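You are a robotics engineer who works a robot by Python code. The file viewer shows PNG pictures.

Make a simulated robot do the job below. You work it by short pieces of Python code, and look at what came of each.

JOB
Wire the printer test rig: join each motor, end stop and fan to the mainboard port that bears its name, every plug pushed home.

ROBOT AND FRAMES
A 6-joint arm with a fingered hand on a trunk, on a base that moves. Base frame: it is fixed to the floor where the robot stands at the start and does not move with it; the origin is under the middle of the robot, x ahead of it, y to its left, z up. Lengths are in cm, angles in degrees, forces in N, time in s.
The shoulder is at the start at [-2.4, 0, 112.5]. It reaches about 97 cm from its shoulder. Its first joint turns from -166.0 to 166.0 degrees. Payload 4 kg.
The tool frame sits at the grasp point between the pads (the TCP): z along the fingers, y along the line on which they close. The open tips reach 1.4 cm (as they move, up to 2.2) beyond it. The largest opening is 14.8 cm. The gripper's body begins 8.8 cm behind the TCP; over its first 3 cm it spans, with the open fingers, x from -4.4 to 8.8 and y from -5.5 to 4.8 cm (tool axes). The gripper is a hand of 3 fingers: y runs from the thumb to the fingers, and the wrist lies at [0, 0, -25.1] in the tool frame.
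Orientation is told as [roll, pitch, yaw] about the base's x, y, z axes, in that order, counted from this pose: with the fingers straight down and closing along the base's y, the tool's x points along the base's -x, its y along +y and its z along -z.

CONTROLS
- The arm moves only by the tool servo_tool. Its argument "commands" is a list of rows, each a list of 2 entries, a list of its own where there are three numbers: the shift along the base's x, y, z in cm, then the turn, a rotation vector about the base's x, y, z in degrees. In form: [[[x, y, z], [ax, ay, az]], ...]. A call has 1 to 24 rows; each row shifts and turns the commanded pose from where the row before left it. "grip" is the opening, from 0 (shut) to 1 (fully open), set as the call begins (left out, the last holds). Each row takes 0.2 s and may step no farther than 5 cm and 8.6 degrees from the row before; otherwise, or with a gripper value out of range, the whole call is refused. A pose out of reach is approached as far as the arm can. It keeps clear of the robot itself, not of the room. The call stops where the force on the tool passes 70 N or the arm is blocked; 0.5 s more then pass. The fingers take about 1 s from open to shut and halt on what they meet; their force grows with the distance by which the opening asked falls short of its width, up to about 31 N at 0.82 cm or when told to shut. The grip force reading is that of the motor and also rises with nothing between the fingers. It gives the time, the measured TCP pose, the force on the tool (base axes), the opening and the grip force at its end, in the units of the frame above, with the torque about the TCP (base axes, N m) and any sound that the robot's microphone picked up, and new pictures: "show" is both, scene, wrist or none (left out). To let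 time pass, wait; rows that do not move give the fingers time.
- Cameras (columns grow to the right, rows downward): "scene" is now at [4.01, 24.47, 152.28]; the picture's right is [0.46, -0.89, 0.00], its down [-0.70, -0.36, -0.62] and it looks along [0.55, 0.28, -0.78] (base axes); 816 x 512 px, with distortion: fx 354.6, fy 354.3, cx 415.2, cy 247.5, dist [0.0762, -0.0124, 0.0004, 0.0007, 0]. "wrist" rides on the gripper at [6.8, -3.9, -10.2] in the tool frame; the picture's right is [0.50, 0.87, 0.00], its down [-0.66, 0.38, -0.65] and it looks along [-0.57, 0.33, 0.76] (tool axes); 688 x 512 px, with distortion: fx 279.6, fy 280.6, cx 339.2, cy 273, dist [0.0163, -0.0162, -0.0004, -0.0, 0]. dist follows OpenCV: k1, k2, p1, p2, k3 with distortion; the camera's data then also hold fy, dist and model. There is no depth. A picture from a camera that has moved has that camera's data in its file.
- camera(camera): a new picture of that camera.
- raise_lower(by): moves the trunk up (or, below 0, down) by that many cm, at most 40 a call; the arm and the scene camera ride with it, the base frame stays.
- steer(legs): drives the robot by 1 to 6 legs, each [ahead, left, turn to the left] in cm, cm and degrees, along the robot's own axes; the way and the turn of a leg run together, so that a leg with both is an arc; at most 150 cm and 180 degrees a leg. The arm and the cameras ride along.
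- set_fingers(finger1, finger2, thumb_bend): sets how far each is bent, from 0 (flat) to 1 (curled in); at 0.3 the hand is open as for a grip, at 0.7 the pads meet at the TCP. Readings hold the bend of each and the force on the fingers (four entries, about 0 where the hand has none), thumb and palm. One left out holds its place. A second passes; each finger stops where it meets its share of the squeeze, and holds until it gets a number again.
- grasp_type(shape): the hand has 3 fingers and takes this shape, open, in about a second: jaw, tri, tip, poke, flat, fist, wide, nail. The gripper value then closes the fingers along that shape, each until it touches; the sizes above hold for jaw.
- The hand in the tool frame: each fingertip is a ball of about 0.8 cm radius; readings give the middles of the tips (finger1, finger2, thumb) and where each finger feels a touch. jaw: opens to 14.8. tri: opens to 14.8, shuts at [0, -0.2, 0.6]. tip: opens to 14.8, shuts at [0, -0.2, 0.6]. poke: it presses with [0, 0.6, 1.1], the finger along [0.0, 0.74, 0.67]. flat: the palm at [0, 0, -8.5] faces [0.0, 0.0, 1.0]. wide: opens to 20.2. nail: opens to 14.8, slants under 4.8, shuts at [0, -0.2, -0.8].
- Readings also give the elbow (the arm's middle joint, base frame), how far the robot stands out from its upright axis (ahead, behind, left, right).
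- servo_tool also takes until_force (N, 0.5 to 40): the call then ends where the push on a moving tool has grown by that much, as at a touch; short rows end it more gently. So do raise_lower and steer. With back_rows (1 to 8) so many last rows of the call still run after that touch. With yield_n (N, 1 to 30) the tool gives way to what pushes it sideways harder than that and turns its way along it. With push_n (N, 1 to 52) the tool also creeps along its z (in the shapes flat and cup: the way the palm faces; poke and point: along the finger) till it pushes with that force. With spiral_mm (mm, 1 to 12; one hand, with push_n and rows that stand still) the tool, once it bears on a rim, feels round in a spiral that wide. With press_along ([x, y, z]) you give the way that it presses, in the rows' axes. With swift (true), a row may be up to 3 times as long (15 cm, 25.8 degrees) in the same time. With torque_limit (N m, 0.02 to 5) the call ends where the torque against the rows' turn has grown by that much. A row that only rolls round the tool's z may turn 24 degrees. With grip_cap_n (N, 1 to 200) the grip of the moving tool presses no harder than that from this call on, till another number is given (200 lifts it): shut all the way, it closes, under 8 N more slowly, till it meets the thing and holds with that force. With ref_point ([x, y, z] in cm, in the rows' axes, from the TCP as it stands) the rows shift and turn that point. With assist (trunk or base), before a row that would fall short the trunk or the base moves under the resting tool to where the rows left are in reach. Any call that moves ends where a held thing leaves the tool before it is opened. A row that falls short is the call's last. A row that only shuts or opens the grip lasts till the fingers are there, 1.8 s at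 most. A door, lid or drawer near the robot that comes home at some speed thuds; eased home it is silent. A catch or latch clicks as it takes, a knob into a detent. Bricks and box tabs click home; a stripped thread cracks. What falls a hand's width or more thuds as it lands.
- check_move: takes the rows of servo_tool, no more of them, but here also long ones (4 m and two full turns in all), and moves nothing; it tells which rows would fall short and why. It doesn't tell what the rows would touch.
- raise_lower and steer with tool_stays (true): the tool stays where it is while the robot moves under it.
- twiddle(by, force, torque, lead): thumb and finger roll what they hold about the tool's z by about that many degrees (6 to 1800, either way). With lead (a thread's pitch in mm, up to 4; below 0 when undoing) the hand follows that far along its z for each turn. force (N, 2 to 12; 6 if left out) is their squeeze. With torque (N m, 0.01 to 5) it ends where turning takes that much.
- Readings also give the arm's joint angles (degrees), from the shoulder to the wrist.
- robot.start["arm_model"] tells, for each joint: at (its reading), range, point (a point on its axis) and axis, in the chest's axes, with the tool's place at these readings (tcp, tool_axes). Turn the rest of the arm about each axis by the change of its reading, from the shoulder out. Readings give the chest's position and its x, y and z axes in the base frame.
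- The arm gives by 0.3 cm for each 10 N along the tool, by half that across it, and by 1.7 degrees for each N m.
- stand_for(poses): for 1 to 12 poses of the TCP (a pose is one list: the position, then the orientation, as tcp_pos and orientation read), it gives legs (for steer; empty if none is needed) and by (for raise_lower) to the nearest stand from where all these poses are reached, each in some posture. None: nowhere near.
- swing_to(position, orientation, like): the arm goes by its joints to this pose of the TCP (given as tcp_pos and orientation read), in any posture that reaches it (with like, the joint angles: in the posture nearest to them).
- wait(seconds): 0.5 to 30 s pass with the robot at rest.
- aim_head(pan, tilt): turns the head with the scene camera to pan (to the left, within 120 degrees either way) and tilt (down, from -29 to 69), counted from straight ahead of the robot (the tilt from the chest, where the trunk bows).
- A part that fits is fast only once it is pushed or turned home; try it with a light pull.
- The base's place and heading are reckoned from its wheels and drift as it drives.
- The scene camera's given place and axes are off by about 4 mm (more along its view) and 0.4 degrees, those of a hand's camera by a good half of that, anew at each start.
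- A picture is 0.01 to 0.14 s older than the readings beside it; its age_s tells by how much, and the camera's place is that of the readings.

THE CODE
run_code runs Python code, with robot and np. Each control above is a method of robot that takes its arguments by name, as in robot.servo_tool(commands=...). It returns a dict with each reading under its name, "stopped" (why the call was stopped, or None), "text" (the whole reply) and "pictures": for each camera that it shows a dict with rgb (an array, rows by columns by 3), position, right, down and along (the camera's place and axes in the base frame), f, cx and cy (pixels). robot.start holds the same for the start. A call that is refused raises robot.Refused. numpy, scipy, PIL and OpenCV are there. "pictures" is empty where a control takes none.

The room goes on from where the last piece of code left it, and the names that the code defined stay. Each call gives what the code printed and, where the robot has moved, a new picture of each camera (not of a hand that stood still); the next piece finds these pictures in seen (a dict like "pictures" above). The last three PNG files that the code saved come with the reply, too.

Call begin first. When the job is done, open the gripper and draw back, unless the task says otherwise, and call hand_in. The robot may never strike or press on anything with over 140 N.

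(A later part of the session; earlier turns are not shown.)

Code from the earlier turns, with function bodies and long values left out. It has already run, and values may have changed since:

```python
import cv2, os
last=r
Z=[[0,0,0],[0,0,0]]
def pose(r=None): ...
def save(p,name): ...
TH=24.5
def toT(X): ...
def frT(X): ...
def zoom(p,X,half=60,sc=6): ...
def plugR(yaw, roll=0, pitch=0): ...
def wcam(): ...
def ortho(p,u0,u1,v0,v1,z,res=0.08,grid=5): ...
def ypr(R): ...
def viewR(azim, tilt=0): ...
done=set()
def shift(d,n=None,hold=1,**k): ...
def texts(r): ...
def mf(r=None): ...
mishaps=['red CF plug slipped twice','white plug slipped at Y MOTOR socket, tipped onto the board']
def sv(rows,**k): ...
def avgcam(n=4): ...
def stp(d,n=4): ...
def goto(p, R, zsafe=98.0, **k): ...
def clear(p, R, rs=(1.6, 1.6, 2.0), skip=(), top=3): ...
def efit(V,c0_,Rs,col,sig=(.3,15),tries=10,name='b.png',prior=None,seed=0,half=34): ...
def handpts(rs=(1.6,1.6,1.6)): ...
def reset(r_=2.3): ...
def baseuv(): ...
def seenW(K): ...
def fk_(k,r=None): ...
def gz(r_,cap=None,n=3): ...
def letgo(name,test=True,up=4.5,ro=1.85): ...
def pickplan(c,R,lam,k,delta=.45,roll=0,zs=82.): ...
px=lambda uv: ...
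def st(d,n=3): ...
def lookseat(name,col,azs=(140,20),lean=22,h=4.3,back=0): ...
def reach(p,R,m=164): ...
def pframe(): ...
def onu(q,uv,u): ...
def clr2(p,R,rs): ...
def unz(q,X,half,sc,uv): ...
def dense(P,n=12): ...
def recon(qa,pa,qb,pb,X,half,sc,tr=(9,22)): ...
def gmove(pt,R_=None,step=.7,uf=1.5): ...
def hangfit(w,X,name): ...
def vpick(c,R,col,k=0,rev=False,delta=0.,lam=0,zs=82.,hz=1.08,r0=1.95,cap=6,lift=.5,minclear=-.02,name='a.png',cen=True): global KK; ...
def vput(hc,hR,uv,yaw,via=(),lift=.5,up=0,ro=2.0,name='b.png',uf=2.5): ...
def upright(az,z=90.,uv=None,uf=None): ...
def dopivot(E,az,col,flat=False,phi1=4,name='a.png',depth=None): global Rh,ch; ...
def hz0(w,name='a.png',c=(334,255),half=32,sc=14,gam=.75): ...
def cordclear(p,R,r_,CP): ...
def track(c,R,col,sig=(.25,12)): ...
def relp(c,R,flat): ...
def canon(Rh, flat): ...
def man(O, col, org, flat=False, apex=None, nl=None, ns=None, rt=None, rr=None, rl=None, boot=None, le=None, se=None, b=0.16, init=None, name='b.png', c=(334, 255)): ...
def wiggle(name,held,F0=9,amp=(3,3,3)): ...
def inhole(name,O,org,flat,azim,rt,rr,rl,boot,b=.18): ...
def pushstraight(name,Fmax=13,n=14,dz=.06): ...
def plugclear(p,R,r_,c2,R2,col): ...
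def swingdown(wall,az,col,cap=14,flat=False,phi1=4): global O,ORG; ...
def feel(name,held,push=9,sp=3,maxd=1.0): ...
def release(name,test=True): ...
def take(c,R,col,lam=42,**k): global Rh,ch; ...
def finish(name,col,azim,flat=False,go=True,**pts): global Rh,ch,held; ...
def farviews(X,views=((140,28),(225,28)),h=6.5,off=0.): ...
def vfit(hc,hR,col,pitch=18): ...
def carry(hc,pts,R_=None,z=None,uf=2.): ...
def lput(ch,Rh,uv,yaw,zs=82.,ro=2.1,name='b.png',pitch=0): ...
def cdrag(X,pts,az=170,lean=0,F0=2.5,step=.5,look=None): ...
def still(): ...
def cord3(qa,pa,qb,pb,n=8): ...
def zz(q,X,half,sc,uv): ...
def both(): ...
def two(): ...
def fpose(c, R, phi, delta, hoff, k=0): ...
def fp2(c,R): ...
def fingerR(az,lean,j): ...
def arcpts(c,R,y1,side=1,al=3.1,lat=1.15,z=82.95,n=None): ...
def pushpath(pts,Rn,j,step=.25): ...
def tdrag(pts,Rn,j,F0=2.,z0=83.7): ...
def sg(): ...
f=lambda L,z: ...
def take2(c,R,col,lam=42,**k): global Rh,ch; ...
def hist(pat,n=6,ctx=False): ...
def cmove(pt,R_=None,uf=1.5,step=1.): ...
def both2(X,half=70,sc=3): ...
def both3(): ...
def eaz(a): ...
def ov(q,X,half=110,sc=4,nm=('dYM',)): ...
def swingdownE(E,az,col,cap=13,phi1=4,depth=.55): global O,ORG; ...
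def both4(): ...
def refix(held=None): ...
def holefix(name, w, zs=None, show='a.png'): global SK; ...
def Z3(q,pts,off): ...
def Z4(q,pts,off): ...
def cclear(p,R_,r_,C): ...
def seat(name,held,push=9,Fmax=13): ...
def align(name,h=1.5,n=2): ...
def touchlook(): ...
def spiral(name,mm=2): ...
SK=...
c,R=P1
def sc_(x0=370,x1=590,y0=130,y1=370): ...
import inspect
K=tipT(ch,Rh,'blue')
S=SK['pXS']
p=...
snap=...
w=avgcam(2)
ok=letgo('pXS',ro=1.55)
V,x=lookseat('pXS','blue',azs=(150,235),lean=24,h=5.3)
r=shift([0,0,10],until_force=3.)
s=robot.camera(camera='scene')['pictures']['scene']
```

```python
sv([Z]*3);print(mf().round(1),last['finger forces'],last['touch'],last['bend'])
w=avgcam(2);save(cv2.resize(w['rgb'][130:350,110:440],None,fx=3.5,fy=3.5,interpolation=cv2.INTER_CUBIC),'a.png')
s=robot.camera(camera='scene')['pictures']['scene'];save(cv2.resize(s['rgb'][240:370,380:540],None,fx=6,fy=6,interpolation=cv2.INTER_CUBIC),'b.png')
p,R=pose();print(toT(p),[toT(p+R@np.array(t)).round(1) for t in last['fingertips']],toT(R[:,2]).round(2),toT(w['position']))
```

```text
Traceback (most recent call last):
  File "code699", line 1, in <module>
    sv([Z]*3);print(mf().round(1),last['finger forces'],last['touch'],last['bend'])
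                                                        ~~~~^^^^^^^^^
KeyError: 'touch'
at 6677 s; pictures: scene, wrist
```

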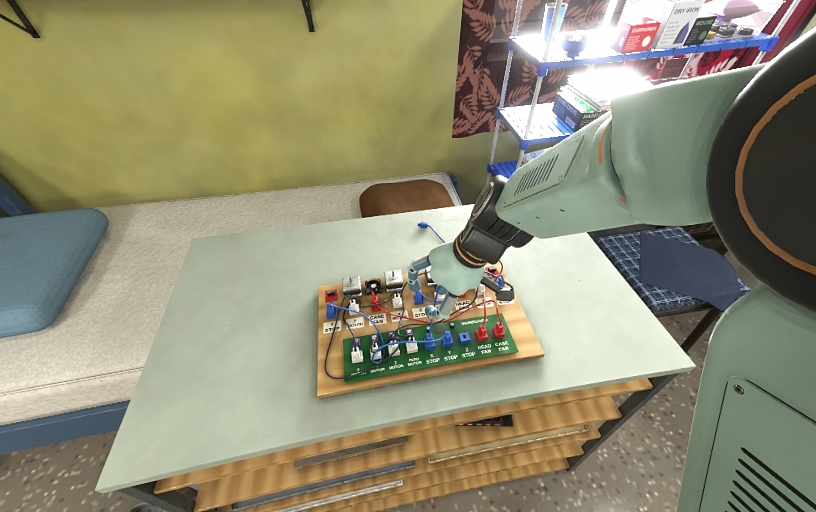

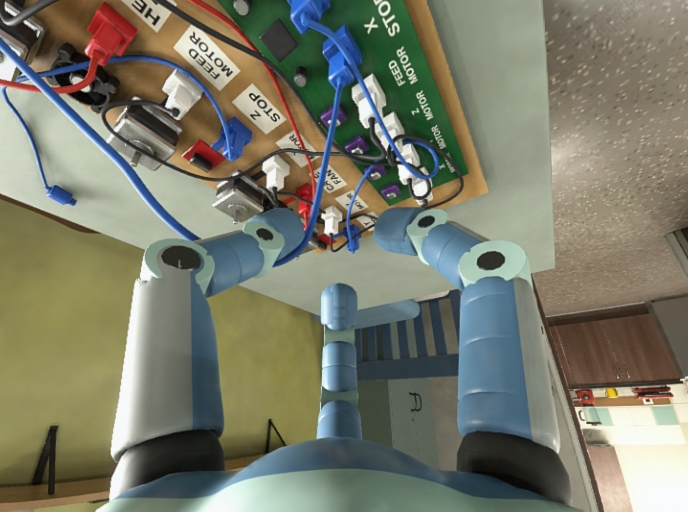

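```python
print(mf().round(1),last['finger forces'],last['bend'])
w=avgcam(2);save(cv2.resize(w['rgb'][130:350,110:440],None,fx=3.5,fy=3.5,interpolation=cv2.INTER_CUBIC),'a.png')
s=robot.camera(camera='scene')['pictures']['scene'];save(cv2.resize(s['rgb'][240:370,380:540],None,fx=6,fy=6,interpolation=cv2.INTER_CUBIC),'b.png')
p,R=pose();print(toT(p),[toT(p+R@np.array(t)).round(1) for t in last['fingertips']],toT(R[:,2]).round(2),toT(w['position']))
```

```text
[-0.1 -0.2 -1.7] [0.0, 0.1, 0.0, 0.1, 0.0, 0.0] [0.59, 0.59, 0.59]
[ 53.42  21.16 102.23] [array([ 50.9,  21.7, 101.1]), array([ 55. ,  23.4, 102.9]), array([ 54.9,  18.9, 101.1])] [ 0.23  0.33 -0.91] [ 46.58  11.35 108.23]
at 6677 s; pictures: a.png, b.png
```

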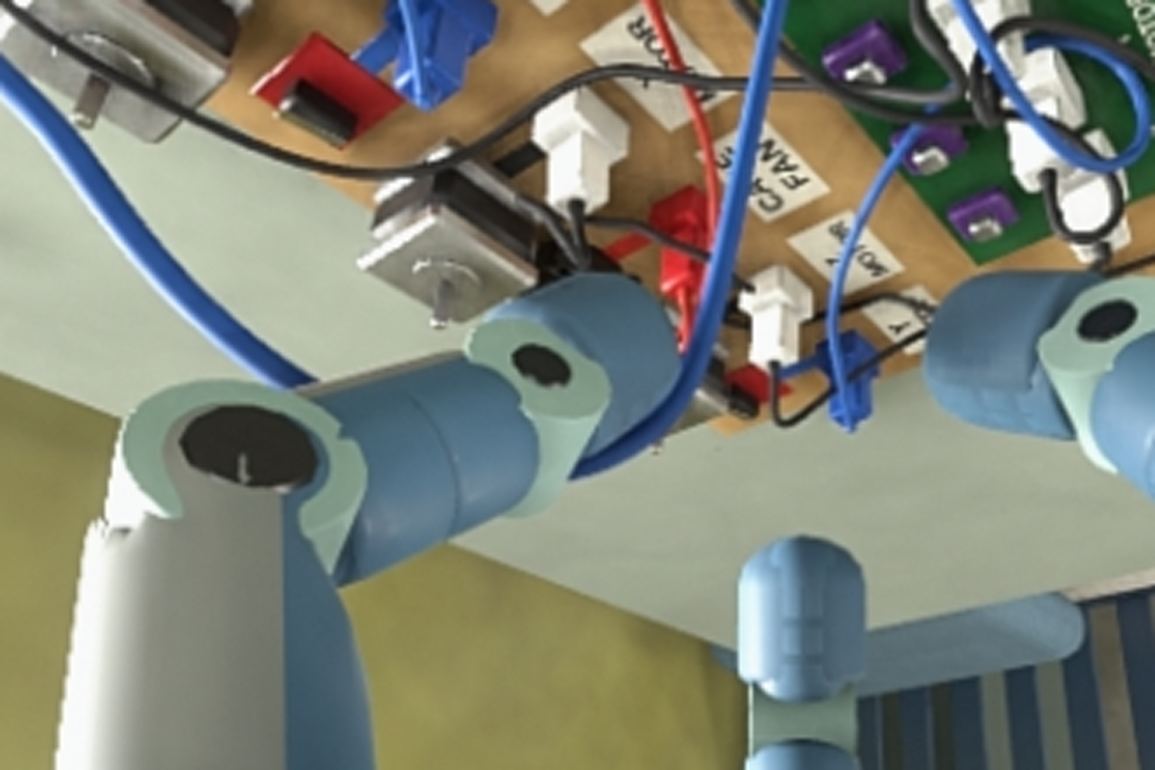

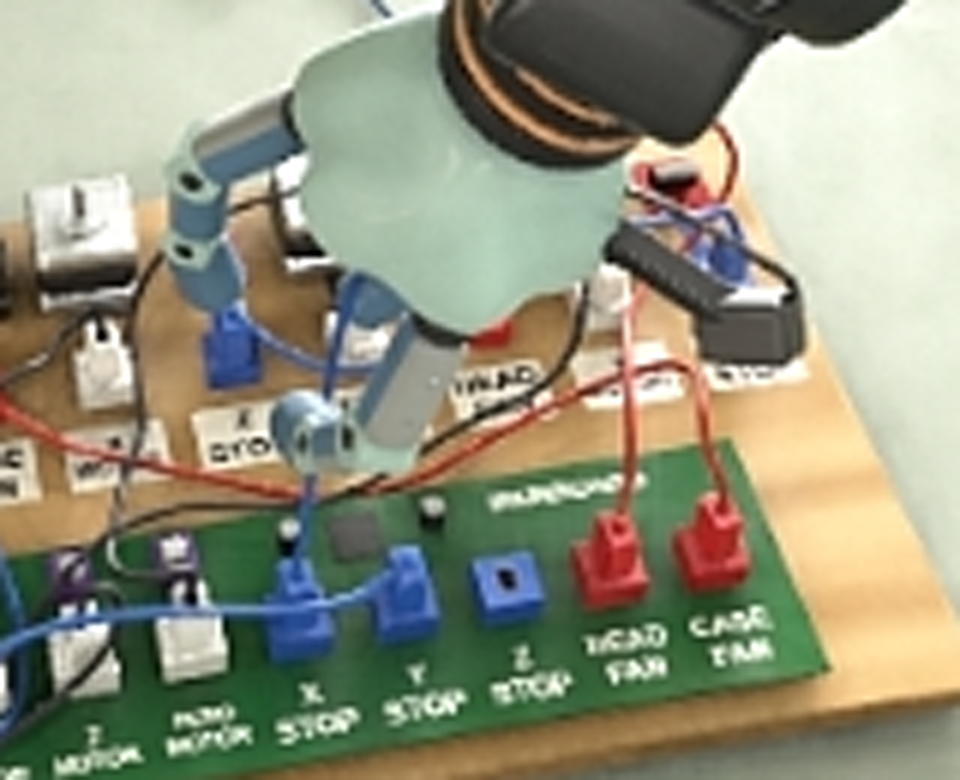

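```python
mishaps.append('blue X STOP cord caught on thumb after release and was lifted taut (1.7 N)')
shift([0,0,-4],hold=3);print(mf().round(1))
r=robot.set_fingers(thumb_bend=.3);print(r['text'][:600])
w=avgcam(2);save(w['rgb'],'a.png')
s=robot.camera(camera='scene')['pictures']['scene'];save(cv2.resize(s['rgb'][240:370,380:540],None,fx=6,fy=6,interpolation=cv2.INTER_CUBIC),'b.png')
```

```text
[ 0.1  0.  -0.2]
clock: 6679.6
tcp_pos: [39.81, 41.43, 97.95]
orientation: [12.4, -20.7, 47.4]
contact_force: [0.2, -1.0, -0.9]
mean force: [-0.14, 0.06, 0.07]
wrist_torque: [-0.05, -0.01, 0.05]
gripper_width: 7.61
finger_force: 0.1
shape: fingers
bend: [0.59, 0.59, 0.35]
finger forces: [0.0, 0.0, 0.1, 0.1, 0.0, 0.0]
fingertips: [[2.39, 1.36, 0.61], [-2.4, 1.4, 0.5], [0.09, -7.35, 0.86]]
joint angles: [-2.8, 14.1, 0.0, 123.0, 43.3, 27.3, -149.9]
elbow: [17.11, 20.62, 146.42]
trunk travel left (down, up): [-28.1, 3.6]
robot x, y, heading: [4.15, 13.78, 24.4]
stands out: [48.7, 27.3, 34.7, 26.0]
chest position:
at 6680 s; pictures: scene, wrist, a.png, b.png
```

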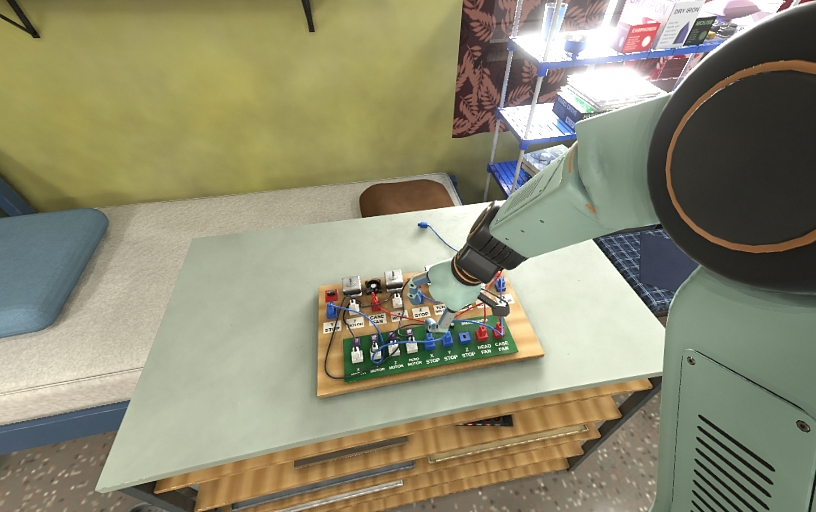

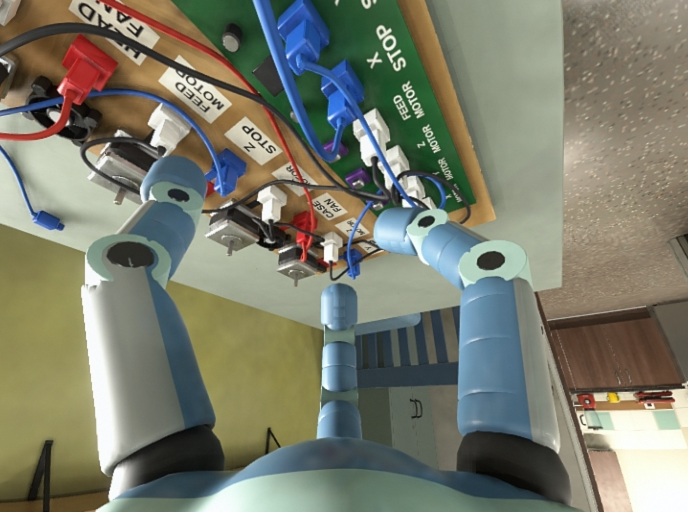

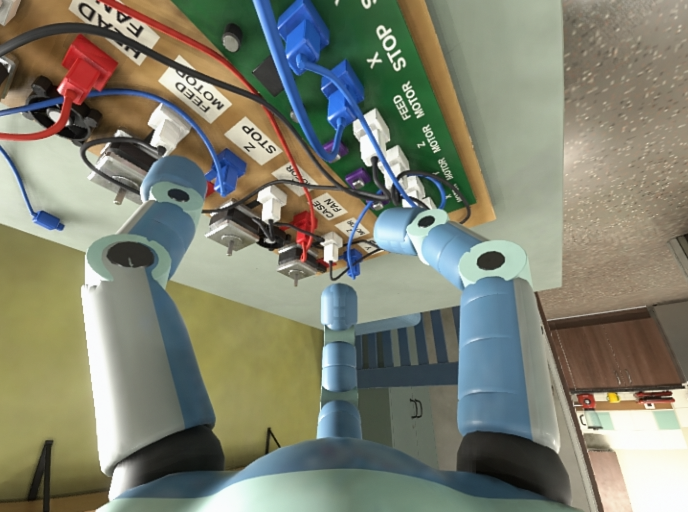

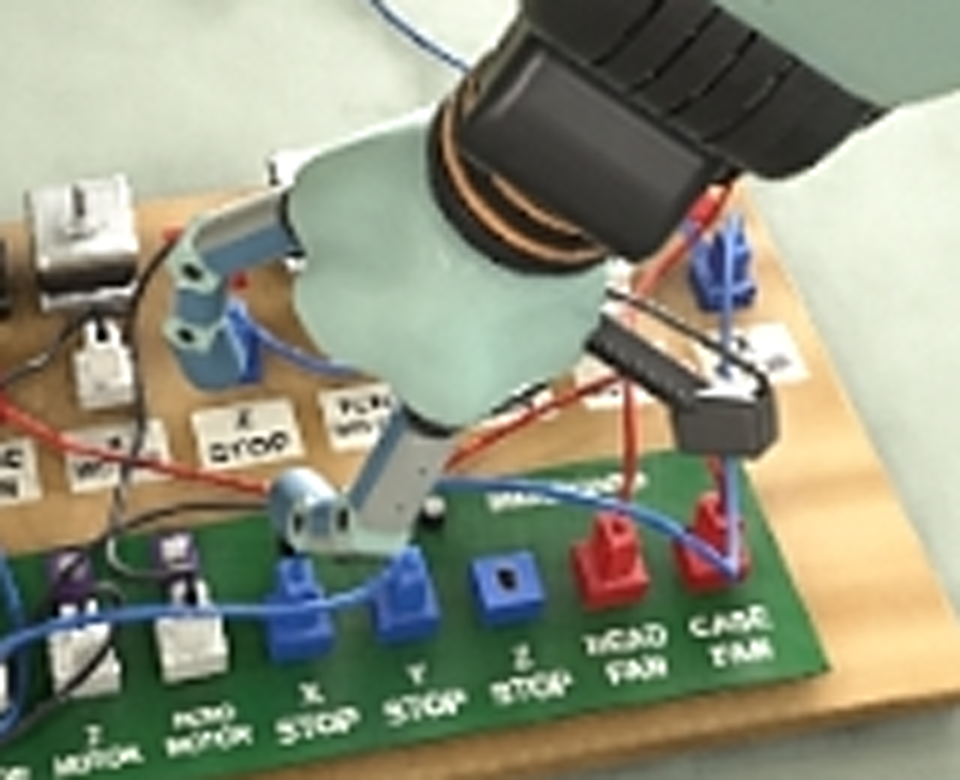

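```python
last=r if 'fingertips' in r else last
w0=w
r=shift([0,0,10],until_force=2.5,hold=3);print(r['stopped'],mf().round(1))
gz(2.8,200,6)
w=avgcam(2);save(w['rgb'],'a.png')
s=robot.camera(camera='scene')['pictures']['scene'];save(cv2.resize(s['rgb'][240:370,380:540],None,fx=6,fy=6,interpolation=cv2.INTER_CUBIC),'b.png');print(last['shape'])
```

```text
None [ 0.4 -0.3  0.2]
jaw
at 6686 s; pictures: scene, wrist, a.png, b.png
```

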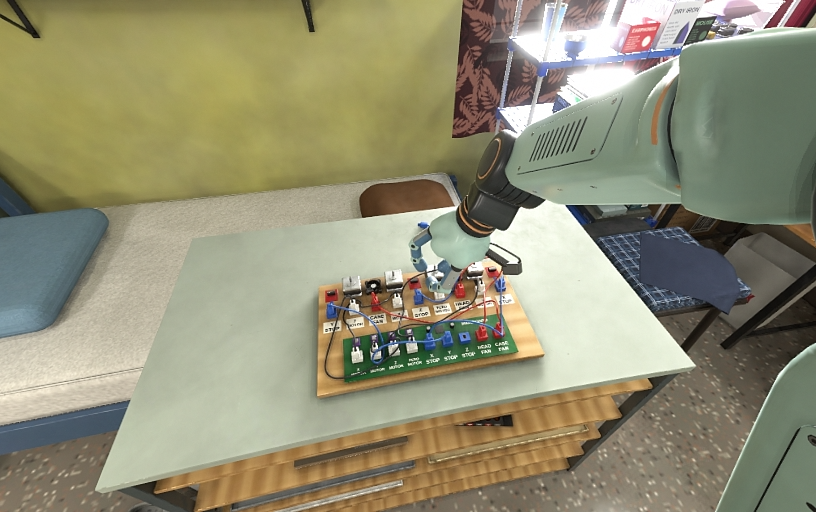

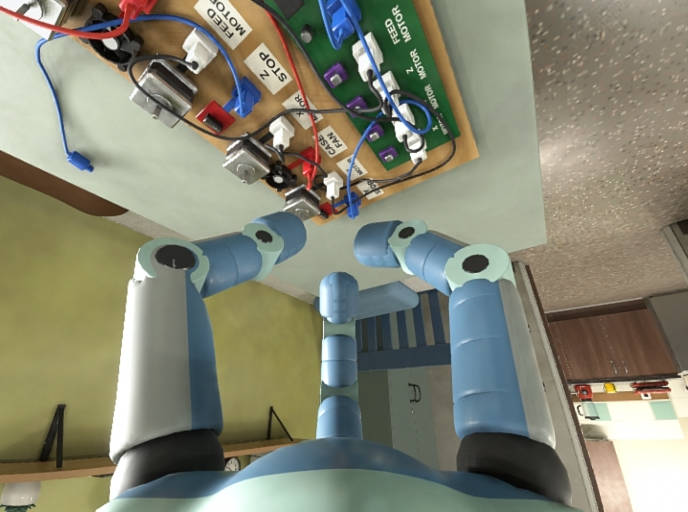

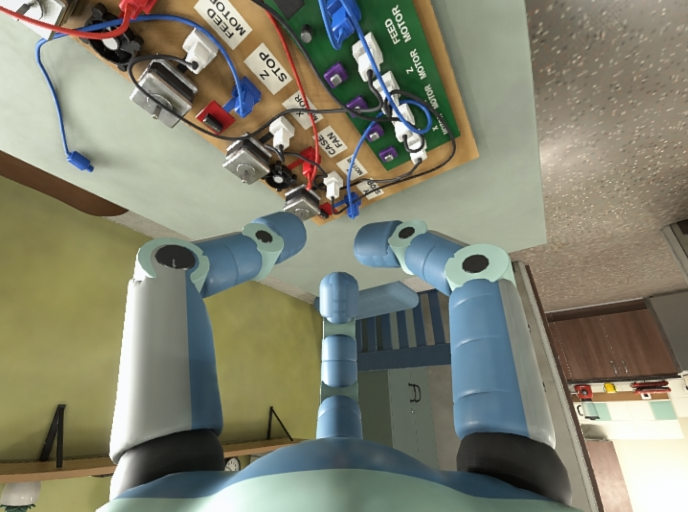

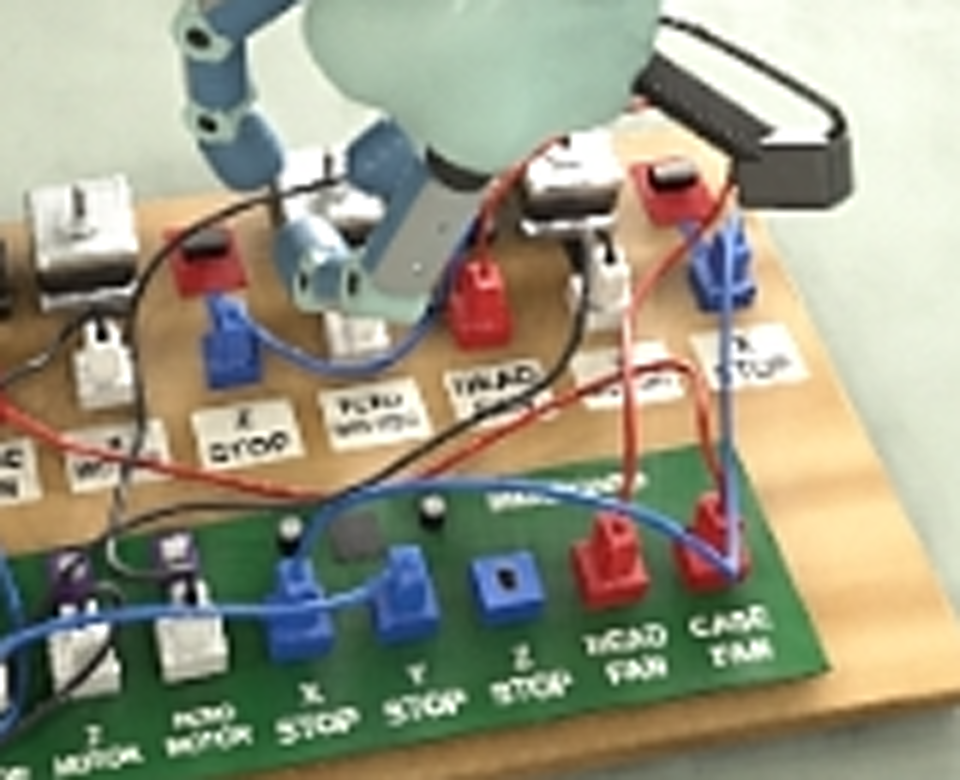

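```python
Rv=viewR(180,25);print(reach(frT([72,12,106]),Rv))
goto(frT([72,12,106]),Rv,zsafe=108);wa=avgcam(3)
Rv=viewR(180,30);goto(frT([86,12,100]),Rv,zsafe=108);wb=avgcam(3)
save(wa['rgb'],'a.png');save(np.hstack([ortho(wa,60,80,0,25,87,res=.04),]),'b.png');save(ortho(wb,75,101,0,25,82.3,res=.04),'c.png')
```

```text
True
at 6690 s; pictures: scene, wrist, a.png, b.png, c.png
```

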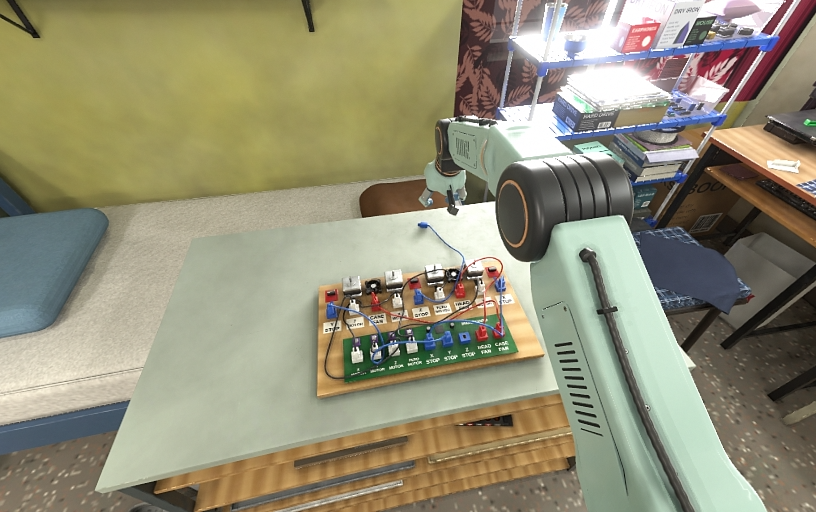

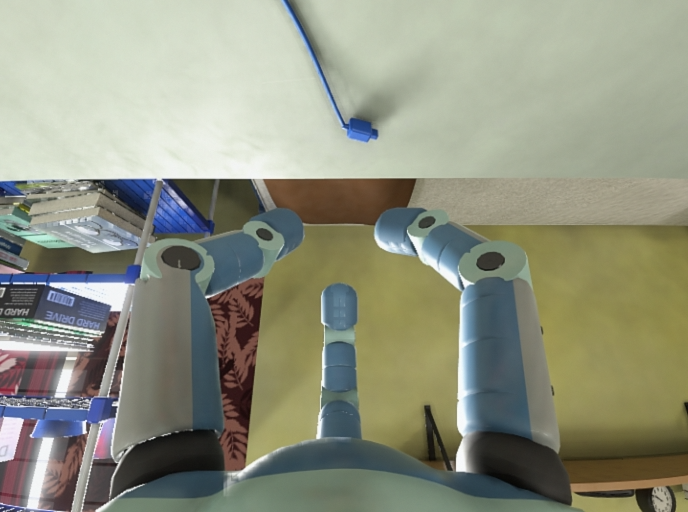

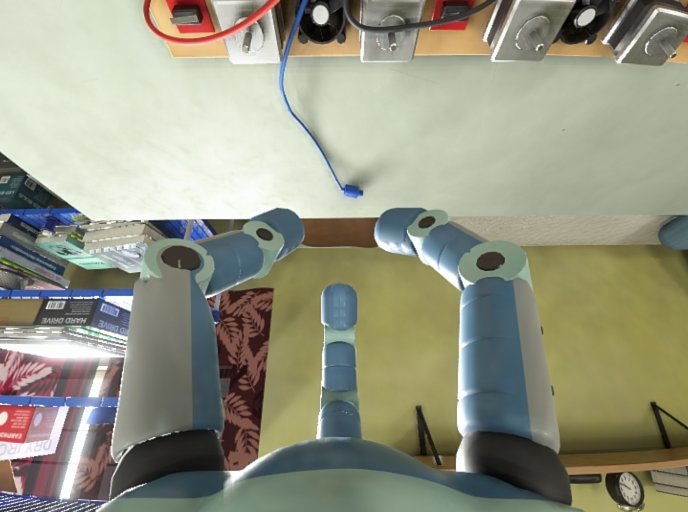

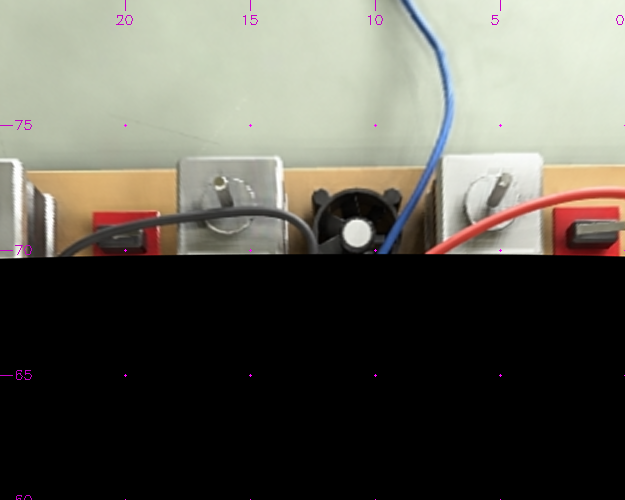

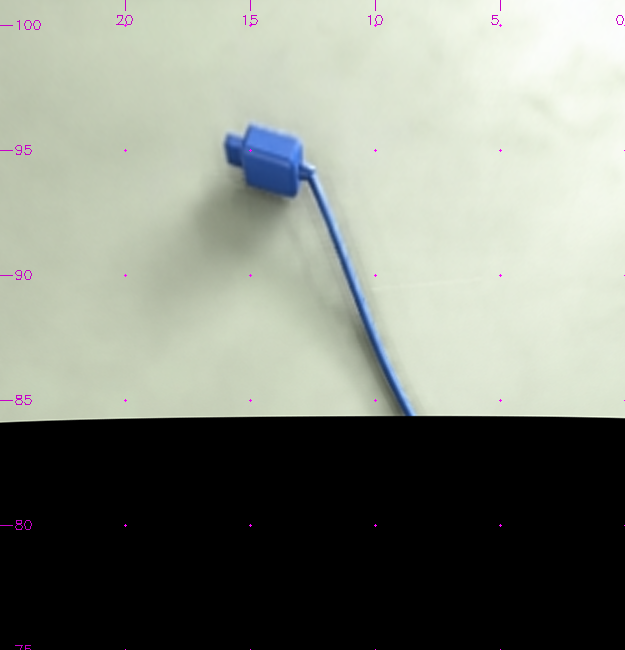

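```python
hist('tdrag(')
Rn=fingerR(172,38,2);Kt=np.array(last['fingertips'])[2]
for q in ((91,11.3),(87,11.6),(83.5,12)):
    p_=frT([q[0],q[1],83.2])-Rn@Kt;print(q,reach(p_,Rn),clear(p_,Rn,(2.8,)*3,top=3))
```

```text
(552, "g=tdrag([(89.8,22.1),(87.5,22.3),(85.0,22.8)],Rn,2);X2=frT([87.5,24,82.8]);save(np.hstack([zoom(q,X2,80,2)[0] for q in g]),'a.png')")
(564, 'g+=tdrag([(92.4,16.4),(89.4,16.1)],Rb,2)[1:]')
(564, 'g=tdrag([(87.7,18.9),(84.3,19.2)],Ra,2);X2=frT([88,20,82.8]);g=g[1:]')
(704, "hist('tdrag(')")
(91, 11.3) True [(0.27, 'table', 'th0'), (8.7, 'dFMmotor', 'cam'), (9.02, 'board', 'cam')]
(87, 11.6) True [(0.27, 'table', 'th0'), (5.25, 'dFMmotor', 'cam'), (5.77, 'board', 'th9')]
(83.5, 12) True [(0.27, 'table', 'th0'), (2.57, 'board', 'th7'), (2.79, 'dFMmotor', 'th10')]
at 6690 s; pictures: none, as the robot has not moved
```

```python
g=tdrag([(91.2,11.35),(87.8,11.3),(84.5,11.3)],Rn,2);X2=frT([89,13,82.8]);save(np.hstack([zoom(q,X2,80,2)[0] for q in g]),'a.png')
```

```text
pressed [91.3  11.36 82.98] [-0.8 -0.1  2.2]
[[0.7, 0.0, 1.9], [2.0, -0.3, 3.2], [1.9, -0.1, 4.0], [2.1, -0.4, 3.1], [1.8, 0.5, 2.6], [1.4, 0.3, 2.5]]
at 6714 s; pictures: scene, wrist, a.png
```

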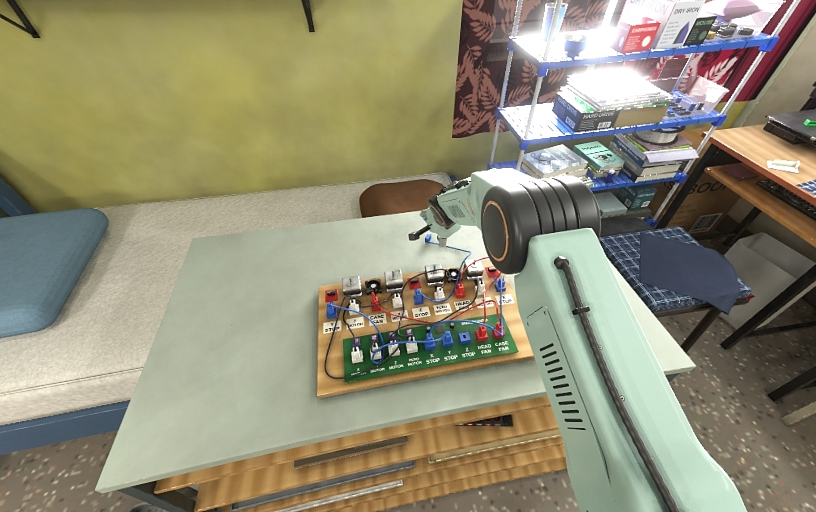

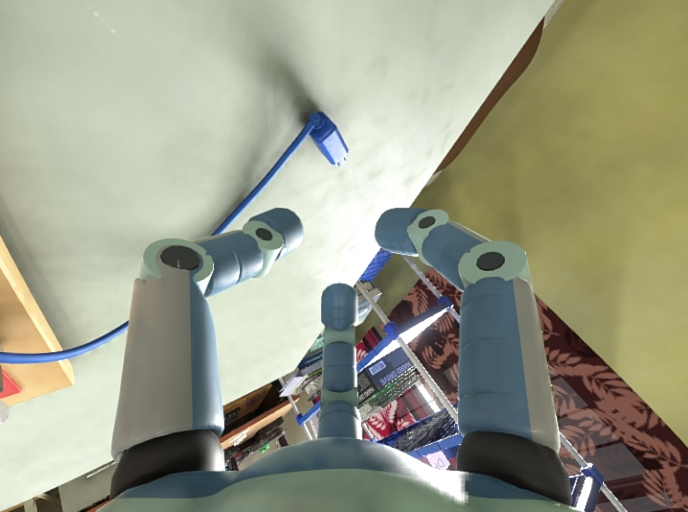

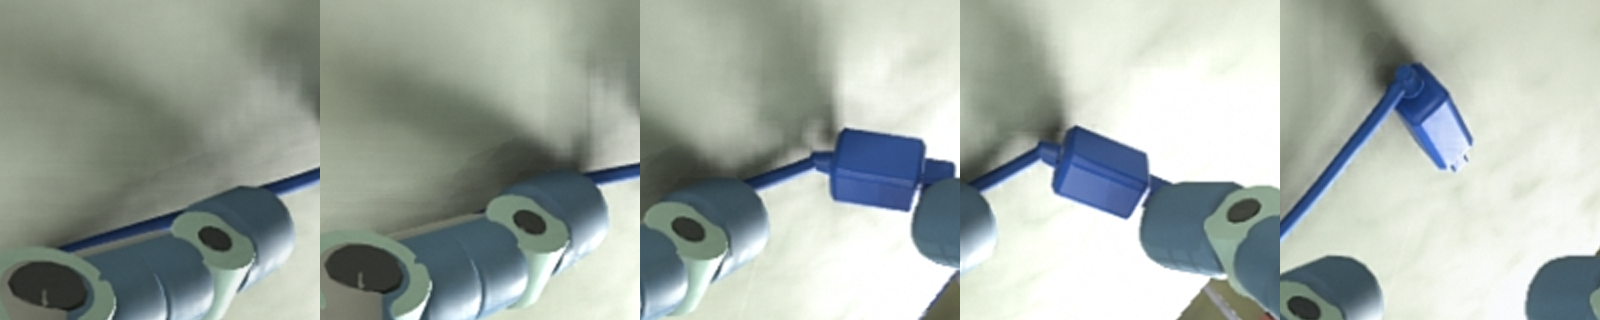

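```python
w=wcam();save(ortho(w,80,95,5,20,82.8,res=.03),'a.png')
shift([0,0,3])
X=frT([88.3,14,82.8]);V=farviews(X,views=((150,30),(210,30)),h=6.5,off=0.)
save(np.hstack([ortho(q,82,94,8,20,82.8,res=.025) for q in V]),'c.png')
```

```text
at 6720 s; pictures: scene, wrist, a.png, c.png
```

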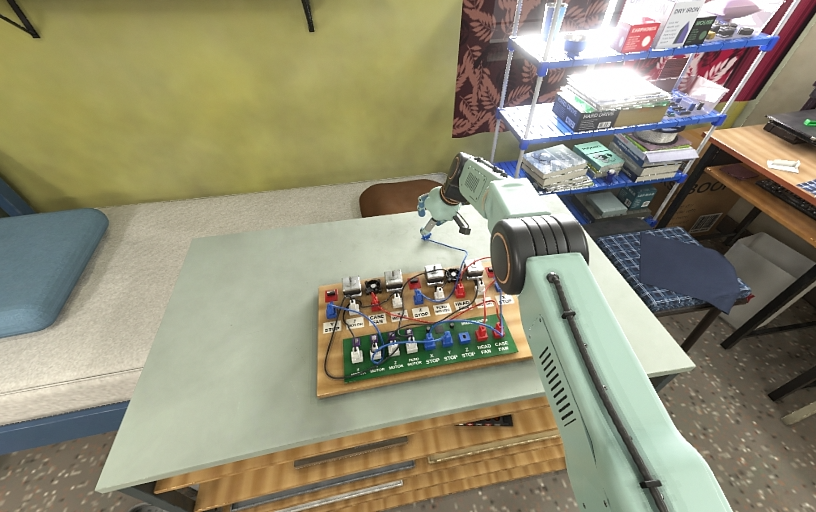

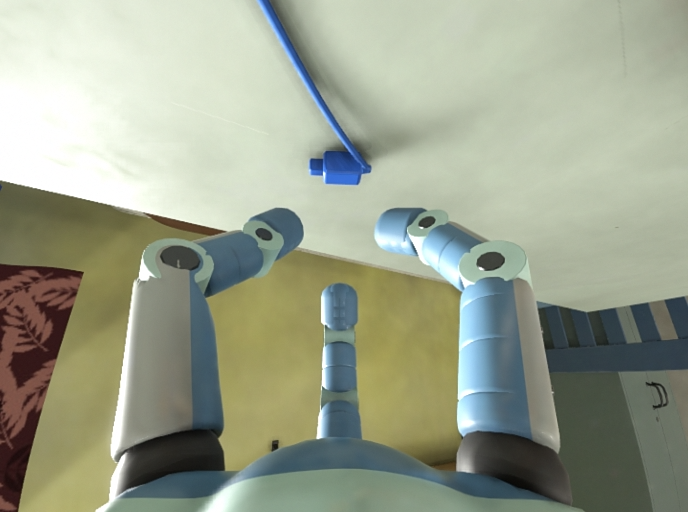

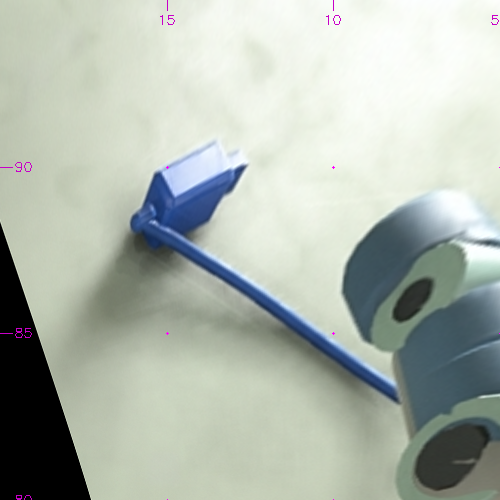

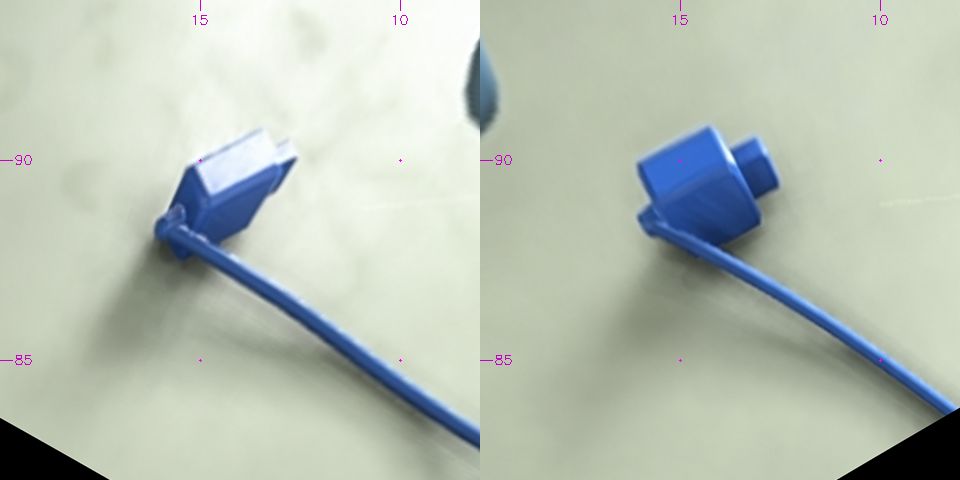

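```python
c,R=efit(V,frT([89.1,14.3,82.8]),[plugR(TH-60)],'blue',sig=(.3,6),tries=8,half=28)
print(toT(c),ypr(R))
import types
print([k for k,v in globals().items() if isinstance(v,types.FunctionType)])
```

```text
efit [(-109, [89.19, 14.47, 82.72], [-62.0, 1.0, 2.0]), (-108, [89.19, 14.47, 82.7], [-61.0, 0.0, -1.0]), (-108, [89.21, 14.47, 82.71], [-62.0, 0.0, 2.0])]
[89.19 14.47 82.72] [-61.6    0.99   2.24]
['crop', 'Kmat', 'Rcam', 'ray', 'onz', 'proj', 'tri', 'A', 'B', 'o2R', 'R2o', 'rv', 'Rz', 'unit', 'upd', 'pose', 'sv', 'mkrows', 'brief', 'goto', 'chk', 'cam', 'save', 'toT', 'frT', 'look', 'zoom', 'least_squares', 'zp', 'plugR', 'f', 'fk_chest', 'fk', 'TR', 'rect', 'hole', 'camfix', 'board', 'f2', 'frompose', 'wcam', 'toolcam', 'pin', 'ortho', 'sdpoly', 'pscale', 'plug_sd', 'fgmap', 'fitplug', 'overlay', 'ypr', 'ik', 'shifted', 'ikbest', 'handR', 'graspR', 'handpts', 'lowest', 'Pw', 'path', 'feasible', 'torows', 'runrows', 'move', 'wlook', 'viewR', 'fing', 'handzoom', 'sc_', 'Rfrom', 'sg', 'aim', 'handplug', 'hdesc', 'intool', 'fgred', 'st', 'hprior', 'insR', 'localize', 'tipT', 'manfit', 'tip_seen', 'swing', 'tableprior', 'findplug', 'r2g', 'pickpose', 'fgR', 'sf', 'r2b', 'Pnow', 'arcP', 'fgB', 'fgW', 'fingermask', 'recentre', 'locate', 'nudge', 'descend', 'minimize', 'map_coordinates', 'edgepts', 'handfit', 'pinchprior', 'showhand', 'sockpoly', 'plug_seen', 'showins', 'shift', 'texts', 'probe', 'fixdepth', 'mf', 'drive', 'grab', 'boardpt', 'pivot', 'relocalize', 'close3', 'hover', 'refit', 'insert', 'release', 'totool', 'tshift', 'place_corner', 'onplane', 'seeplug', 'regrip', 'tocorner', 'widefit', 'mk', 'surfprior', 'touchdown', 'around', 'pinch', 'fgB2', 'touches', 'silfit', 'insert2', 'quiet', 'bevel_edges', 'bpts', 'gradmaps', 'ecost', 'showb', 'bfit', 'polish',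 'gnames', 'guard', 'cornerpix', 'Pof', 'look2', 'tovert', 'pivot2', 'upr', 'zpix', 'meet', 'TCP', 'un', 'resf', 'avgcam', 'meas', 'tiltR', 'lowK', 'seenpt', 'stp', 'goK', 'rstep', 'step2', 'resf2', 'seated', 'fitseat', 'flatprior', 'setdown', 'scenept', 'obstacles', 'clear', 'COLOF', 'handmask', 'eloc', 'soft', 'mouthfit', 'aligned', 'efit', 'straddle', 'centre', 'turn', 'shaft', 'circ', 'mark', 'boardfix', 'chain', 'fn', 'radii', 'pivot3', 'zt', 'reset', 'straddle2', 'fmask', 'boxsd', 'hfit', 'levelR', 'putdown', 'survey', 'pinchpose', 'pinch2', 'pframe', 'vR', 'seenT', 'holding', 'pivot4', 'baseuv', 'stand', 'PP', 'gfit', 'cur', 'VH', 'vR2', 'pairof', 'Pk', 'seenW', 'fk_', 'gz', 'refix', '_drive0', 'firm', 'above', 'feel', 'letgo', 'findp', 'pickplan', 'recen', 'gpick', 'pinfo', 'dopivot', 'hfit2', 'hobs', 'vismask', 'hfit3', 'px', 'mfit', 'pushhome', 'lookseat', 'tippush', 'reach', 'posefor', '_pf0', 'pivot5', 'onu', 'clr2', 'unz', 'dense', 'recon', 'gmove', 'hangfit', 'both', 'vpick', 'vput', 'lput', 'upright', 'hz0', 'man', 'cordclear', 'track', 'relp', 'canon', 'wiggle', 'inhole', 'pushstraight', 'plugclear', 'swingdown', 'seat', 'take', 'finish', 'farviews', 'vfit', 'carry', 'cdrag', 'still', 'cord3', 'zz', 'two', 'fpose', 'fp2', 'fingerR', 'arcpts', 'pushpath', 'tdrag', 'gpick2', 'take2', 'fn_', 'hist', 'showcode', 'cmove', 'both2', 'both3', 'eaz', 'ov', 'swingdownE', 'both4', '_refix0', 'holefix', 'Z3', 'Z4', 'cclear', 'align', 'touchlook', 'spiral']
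at 6720 s; pictures: b.png
```

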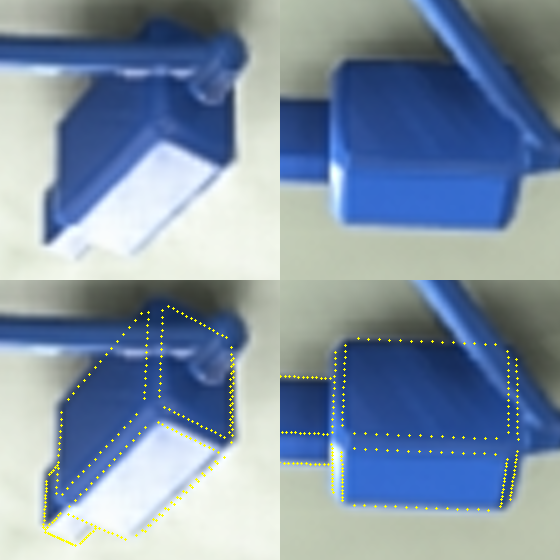

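```python
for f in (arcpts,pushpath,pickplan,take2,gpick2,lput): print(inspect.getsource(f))
hist('pushpath(')
```

```text
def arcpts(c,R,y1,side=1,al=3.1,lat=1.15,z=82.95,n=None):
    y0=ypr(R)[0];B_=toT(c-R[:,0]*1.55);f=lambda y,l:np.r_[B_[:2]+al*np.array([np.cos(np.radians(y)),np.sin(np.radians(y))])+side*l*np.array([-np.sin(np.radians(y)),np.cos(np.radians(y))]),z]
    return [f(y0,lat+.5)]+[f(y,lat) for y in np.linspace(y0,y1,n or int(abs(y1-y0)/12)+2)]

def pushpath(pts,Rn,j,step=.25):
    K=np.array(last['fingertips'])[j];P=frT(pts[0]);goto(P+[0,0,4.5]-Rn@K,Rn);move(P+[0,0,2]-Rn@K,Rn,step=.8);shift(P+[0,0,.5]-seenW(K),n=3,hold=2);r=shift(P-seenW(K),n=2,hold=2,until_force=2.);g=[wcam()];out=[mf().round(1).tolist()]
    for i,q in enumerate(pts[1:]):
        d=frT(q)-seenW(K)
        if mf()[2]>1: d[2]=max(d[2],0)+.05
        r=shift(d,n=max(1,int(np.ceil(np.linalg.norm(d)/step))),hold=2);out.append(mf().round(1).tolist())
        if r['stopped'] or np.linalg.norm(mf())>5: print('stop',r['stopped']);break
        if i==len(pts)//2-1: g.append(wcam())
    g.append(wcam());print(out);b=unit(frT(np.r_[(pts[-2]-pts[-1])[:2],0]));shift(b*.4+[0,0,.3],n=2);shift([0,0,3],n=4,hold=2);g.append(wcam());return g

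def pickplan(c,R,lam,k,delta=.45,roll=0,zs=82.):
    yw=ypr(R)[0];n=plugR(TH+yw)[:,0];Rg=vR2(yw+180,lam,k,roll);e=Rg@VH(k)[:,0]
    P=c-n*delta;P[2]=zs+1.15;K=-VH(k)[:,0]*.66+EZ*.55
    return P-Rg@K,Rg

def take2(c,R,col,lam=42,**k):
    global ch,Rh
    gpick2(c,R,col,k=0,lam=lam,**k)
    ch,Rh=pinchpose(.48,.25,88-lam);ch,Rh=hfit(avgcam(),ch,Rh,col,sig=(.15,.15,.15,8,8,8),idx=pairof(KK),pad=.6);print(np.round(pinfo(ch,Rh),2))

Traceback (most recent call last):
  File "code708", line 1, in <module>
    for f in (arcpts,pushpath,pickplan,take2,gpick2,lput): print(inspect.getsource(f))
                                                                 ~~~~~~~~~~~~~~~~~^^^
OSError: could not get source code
at 6720 s; pictures: none, as the robot has not moved
```

```python
hist('pushpath(')
pts=arcpts(c,R,8,side=-1,al=3.0,lat=1.1,z=82.9);print(np.round(pts,1).tolist())
cordp=np.array([[88.3,15.7,82.8]])+np.linspace(0,12,40)[:,None]*np.array([[-.54,-.84,0]])
Kt=np.array(last['fingertips'])[2]
for az,ln in ((172,38),(172,25),(200,25),(230,25),(230,35),(200,15)):
    Rn=fingerR(az,ln,2);o=[]
    for q in (pts[0],pts[3],pts[-1]):
        p_=frT(q)-Rn@Kt;Sx=handpts((2.8,)*3);Q=np.array([toT(x) for x in Sx[:,:3]@Rn.T+p_]);D=np.linalg.norm(Q[:,None]-cordp[None],axis=2)-Sx[:,3:4]-.2
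        o.append((reach(p_,Rn),round(D.min(),2),clear(p_,Rn,(2.8,)*3,top=2)))
    print(az,ln,o,[toT(Rn@(np.array(t)-Kt)).round(1).tolist() for t in last['fingertips']])
```

```text
(550, "g=pushpath(pts,fingerR(160,36,2),2);X2=frT([87,26,82.8]);save(np.hstack([zoom(q,X2,70,3)[0] for q in g]),'a.png')")
(708, "hist('pushpath(')")
(709, "hist('pushpath(')")
[[88.5, 12.4, 82.9], [88.9, 12.7, 82.9], [89.5, 12.8, 82.9], [90.1, 13.1, 82.9], [90.6, 13.5, 82.9], [91.1, 14.0, 82.9], [91.4, 14.5, 82.9], [91.6, 15.2, 82.9]]
172 38 [(np.True_, np.float64(-0.59), [(-0.02, 'table', 'th0'), (6.56, 'dFMmotor', 'cam')]), (np.True_, np.float64(-0.0), [(-0.02, 'table', 'th0'), (8.19, 'board', 'cam')]), (np.True_, np.float64(0.02), [(-0.02, 'table', 'th0'), (9.11, 'dXMmotor', 'cam')])] [[3.5, 1.9, 2.6], [2.8, -2.9, 2.7], [0.0, 0.0, 0.0]]
172 25 [(False, np.float64(-0.13), [(-0.01, 'table', 'th0'), (8.08, 'board', 'th7')]), (False, np.float64(0.38), [(-0.01, 'table', 'th0'), (9.67, 'board', 'th7')]), (False, np.float64(0.54), [(-0.01, 'table', 'th0'), (11.1, 'board', 'th7')])] [[4.0, 1.8, 1.8], [3.4, -3.0, 1.9], [0.0, 0.0, 0.0]]
200 25 [(False, np.float64(0.1), [(-0.01, 'table', 'th0'), (6.42, 'dFMmotor', 'cam')]), (False, np.float64(0.88), [(-0.01, 'table', 'th0'), (7.73, 'dFMmotor', 'cam')]), (False, np.float64(0.98), [(-0.01, 'table', 'th0'), (9.03, 'dFMmotor', 'cam')])] [[2.7, 3.5, 1.8], [4.4, -1.0, 1.9], [0.0, 0.0, 0.0]]
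230 25 [(False, np.float64(0.75), [(-0.01, 'table', 'th0'), (6.34, 'dFMmotor', 'cam')]), (False, np.float64(1.74), [(-0.01, 'table', 'th0'), (7.35, 'dFMmotor', 'cam')]), (False, np.float64(1.85), [(-0.01, 'table', 'th0'), (8.36, 'dFMmotor', 'cam')])] [[0.6, 4.4, 1.8], [4.3, 1.3, 1.9], [0.0, 0.0, 0.0]]
230 35 [(False, np.float64(0.67), [(-0.02, 'table', 'th0'), (4.83, 'dYMmotor', 'cam')]), (False, np.float64(1.65), [(-0.02, 'table', 'th0'), (6.19, 'dFMmotor', 'cam')]), (False, np.float64(1.76), [(-0.02, 'table', 'th0'), (6.87, 'dFMmotor', 'cam')])] [[0.4, 4.1, 2.4], [4.0, 1.0, 2.6], [0.0, 0.0, 0.0]]
200 15 [(False, np.float64(0.38), [(-0.01, 'table', 'th0'), (8.39, 'dFMmotor', 'cam')]), (False, np.float64(1.16), [(-0.01, 'table', 'th0'), (9.71, 'dFMmotor', 'cam')]), (False, np.float64(1.25), [(-0.01, 'table', 'th0'), (11.07, 'dFMmotor', 'cam')])] [[3.0, 3.6, 1.1], [4.6, -0.9, 1.3], [0.0, 0.0, 0.0]]
at 6720 s; pictures: none, as the robot has not moved
```

```python
for j in (2,0,1):
  Kt=np.array(last['fingertips'])[j]
  for az in (185,200,215):
    for ln in (36,42):
        Rn=fingerR(az,ln,j);o=[]
        for q in (pts[0],pts[-1]):
            p_=frT(q)-Rn@Kt;Sx=handpts((2.8,)*3);Q=np.array([toT(x) for x in Sx[:,:3]@Rn.T+p_]);D=np.linalg.norm(Q[:,None]-cordp[None],axis=2)-Sx[:,3:4]-.2
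            o.append((bool(reach(p_,Rn)),round(float(D.min()),2),clear(p_,Rn,(2.8,)*3,top=2)[1]))
        if o[0][0] and o[1][0]: print(j,az,ln,o)
```

```text
2 185 36 [(True, -0.49, (5.2, 'dFMmotor', 'cam')), (True, 0.27, (8.46, 'dXMmotor', 'cam'))]
2 185 42 [(True, -0.7, (4.03, 'dFMmotor', 'cam')), (True, -0.05, (7.29, 'board', 'cam'))]
2 200 42 [(True, -0.4, (3.04, 'dFMmotor', 'cam')), (True, 0.34, (5.79, 'dFMmotor', 'cam'))]
0 185 36 [(True, -0.54, (6.16, 'dYMmotor', 'cam')), (True, 0.21, (9.02, 'dYMmotor', 'cam'))]
0 185 42 [(True, -0.75, (5.05, 'dYMmotor', 'cam')), (True, -0.1, (7.99, 'dYMmotor', 'cam'))]
1 185 36 [(True, -0.51, (7.24, 'board', 'f29')), (True, 0.24, (9.94, 'dFMmotor', 'body'))]
1 185 42 [(True, -0.67, (6.18, 'dFMmotor', 'body')), (True, -0.04, (8.44, 'dFMshaft', 'body'))]
1 200 42 [(True, -0.35, (6.67, 'dYMmotor', 'body')), (True, 0.36, (8.93, 'dFMmotor', 'body'))]
at 6720 s; pictures: none, as the robot has not moved
```

```python
pts=arcpts(c,R,12,side=-1,al=3.05,lat=1.1,z=82.95)
g=pushpath(pts,fingerR(188,37,2),2);X2=frT([89.5,14.5,82.8]);save(np.hstack([zoom(q,X2,70,3)[0] for q in g]),'a.png')
shift([0,0,3])
X=frT([89.8,15.5,82.8]);V=farviews(X,views=((160,34),(205,34)),h=6.5,off=0.)
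save(np.hstack([ortho(q,83,95,9,21,82.8,res=.025) for q in V]),'c.png')
```

```text
[[-0.6, -0.1, -0.2], [0.3, 0.2, -0.4], [0.5, -0.5, 0.3], [-0.3, -0.4, 0.2], [-0.3, 0.3, -0.0], [-0.3, 0.0, -0.2], [0.6, 0.0, -0.1], [0.3, 0.2, 0.2], [-0.4, -0.6, -0.1]]
at 6742 s; pictures: scene, wrist, a.png, c.png
```

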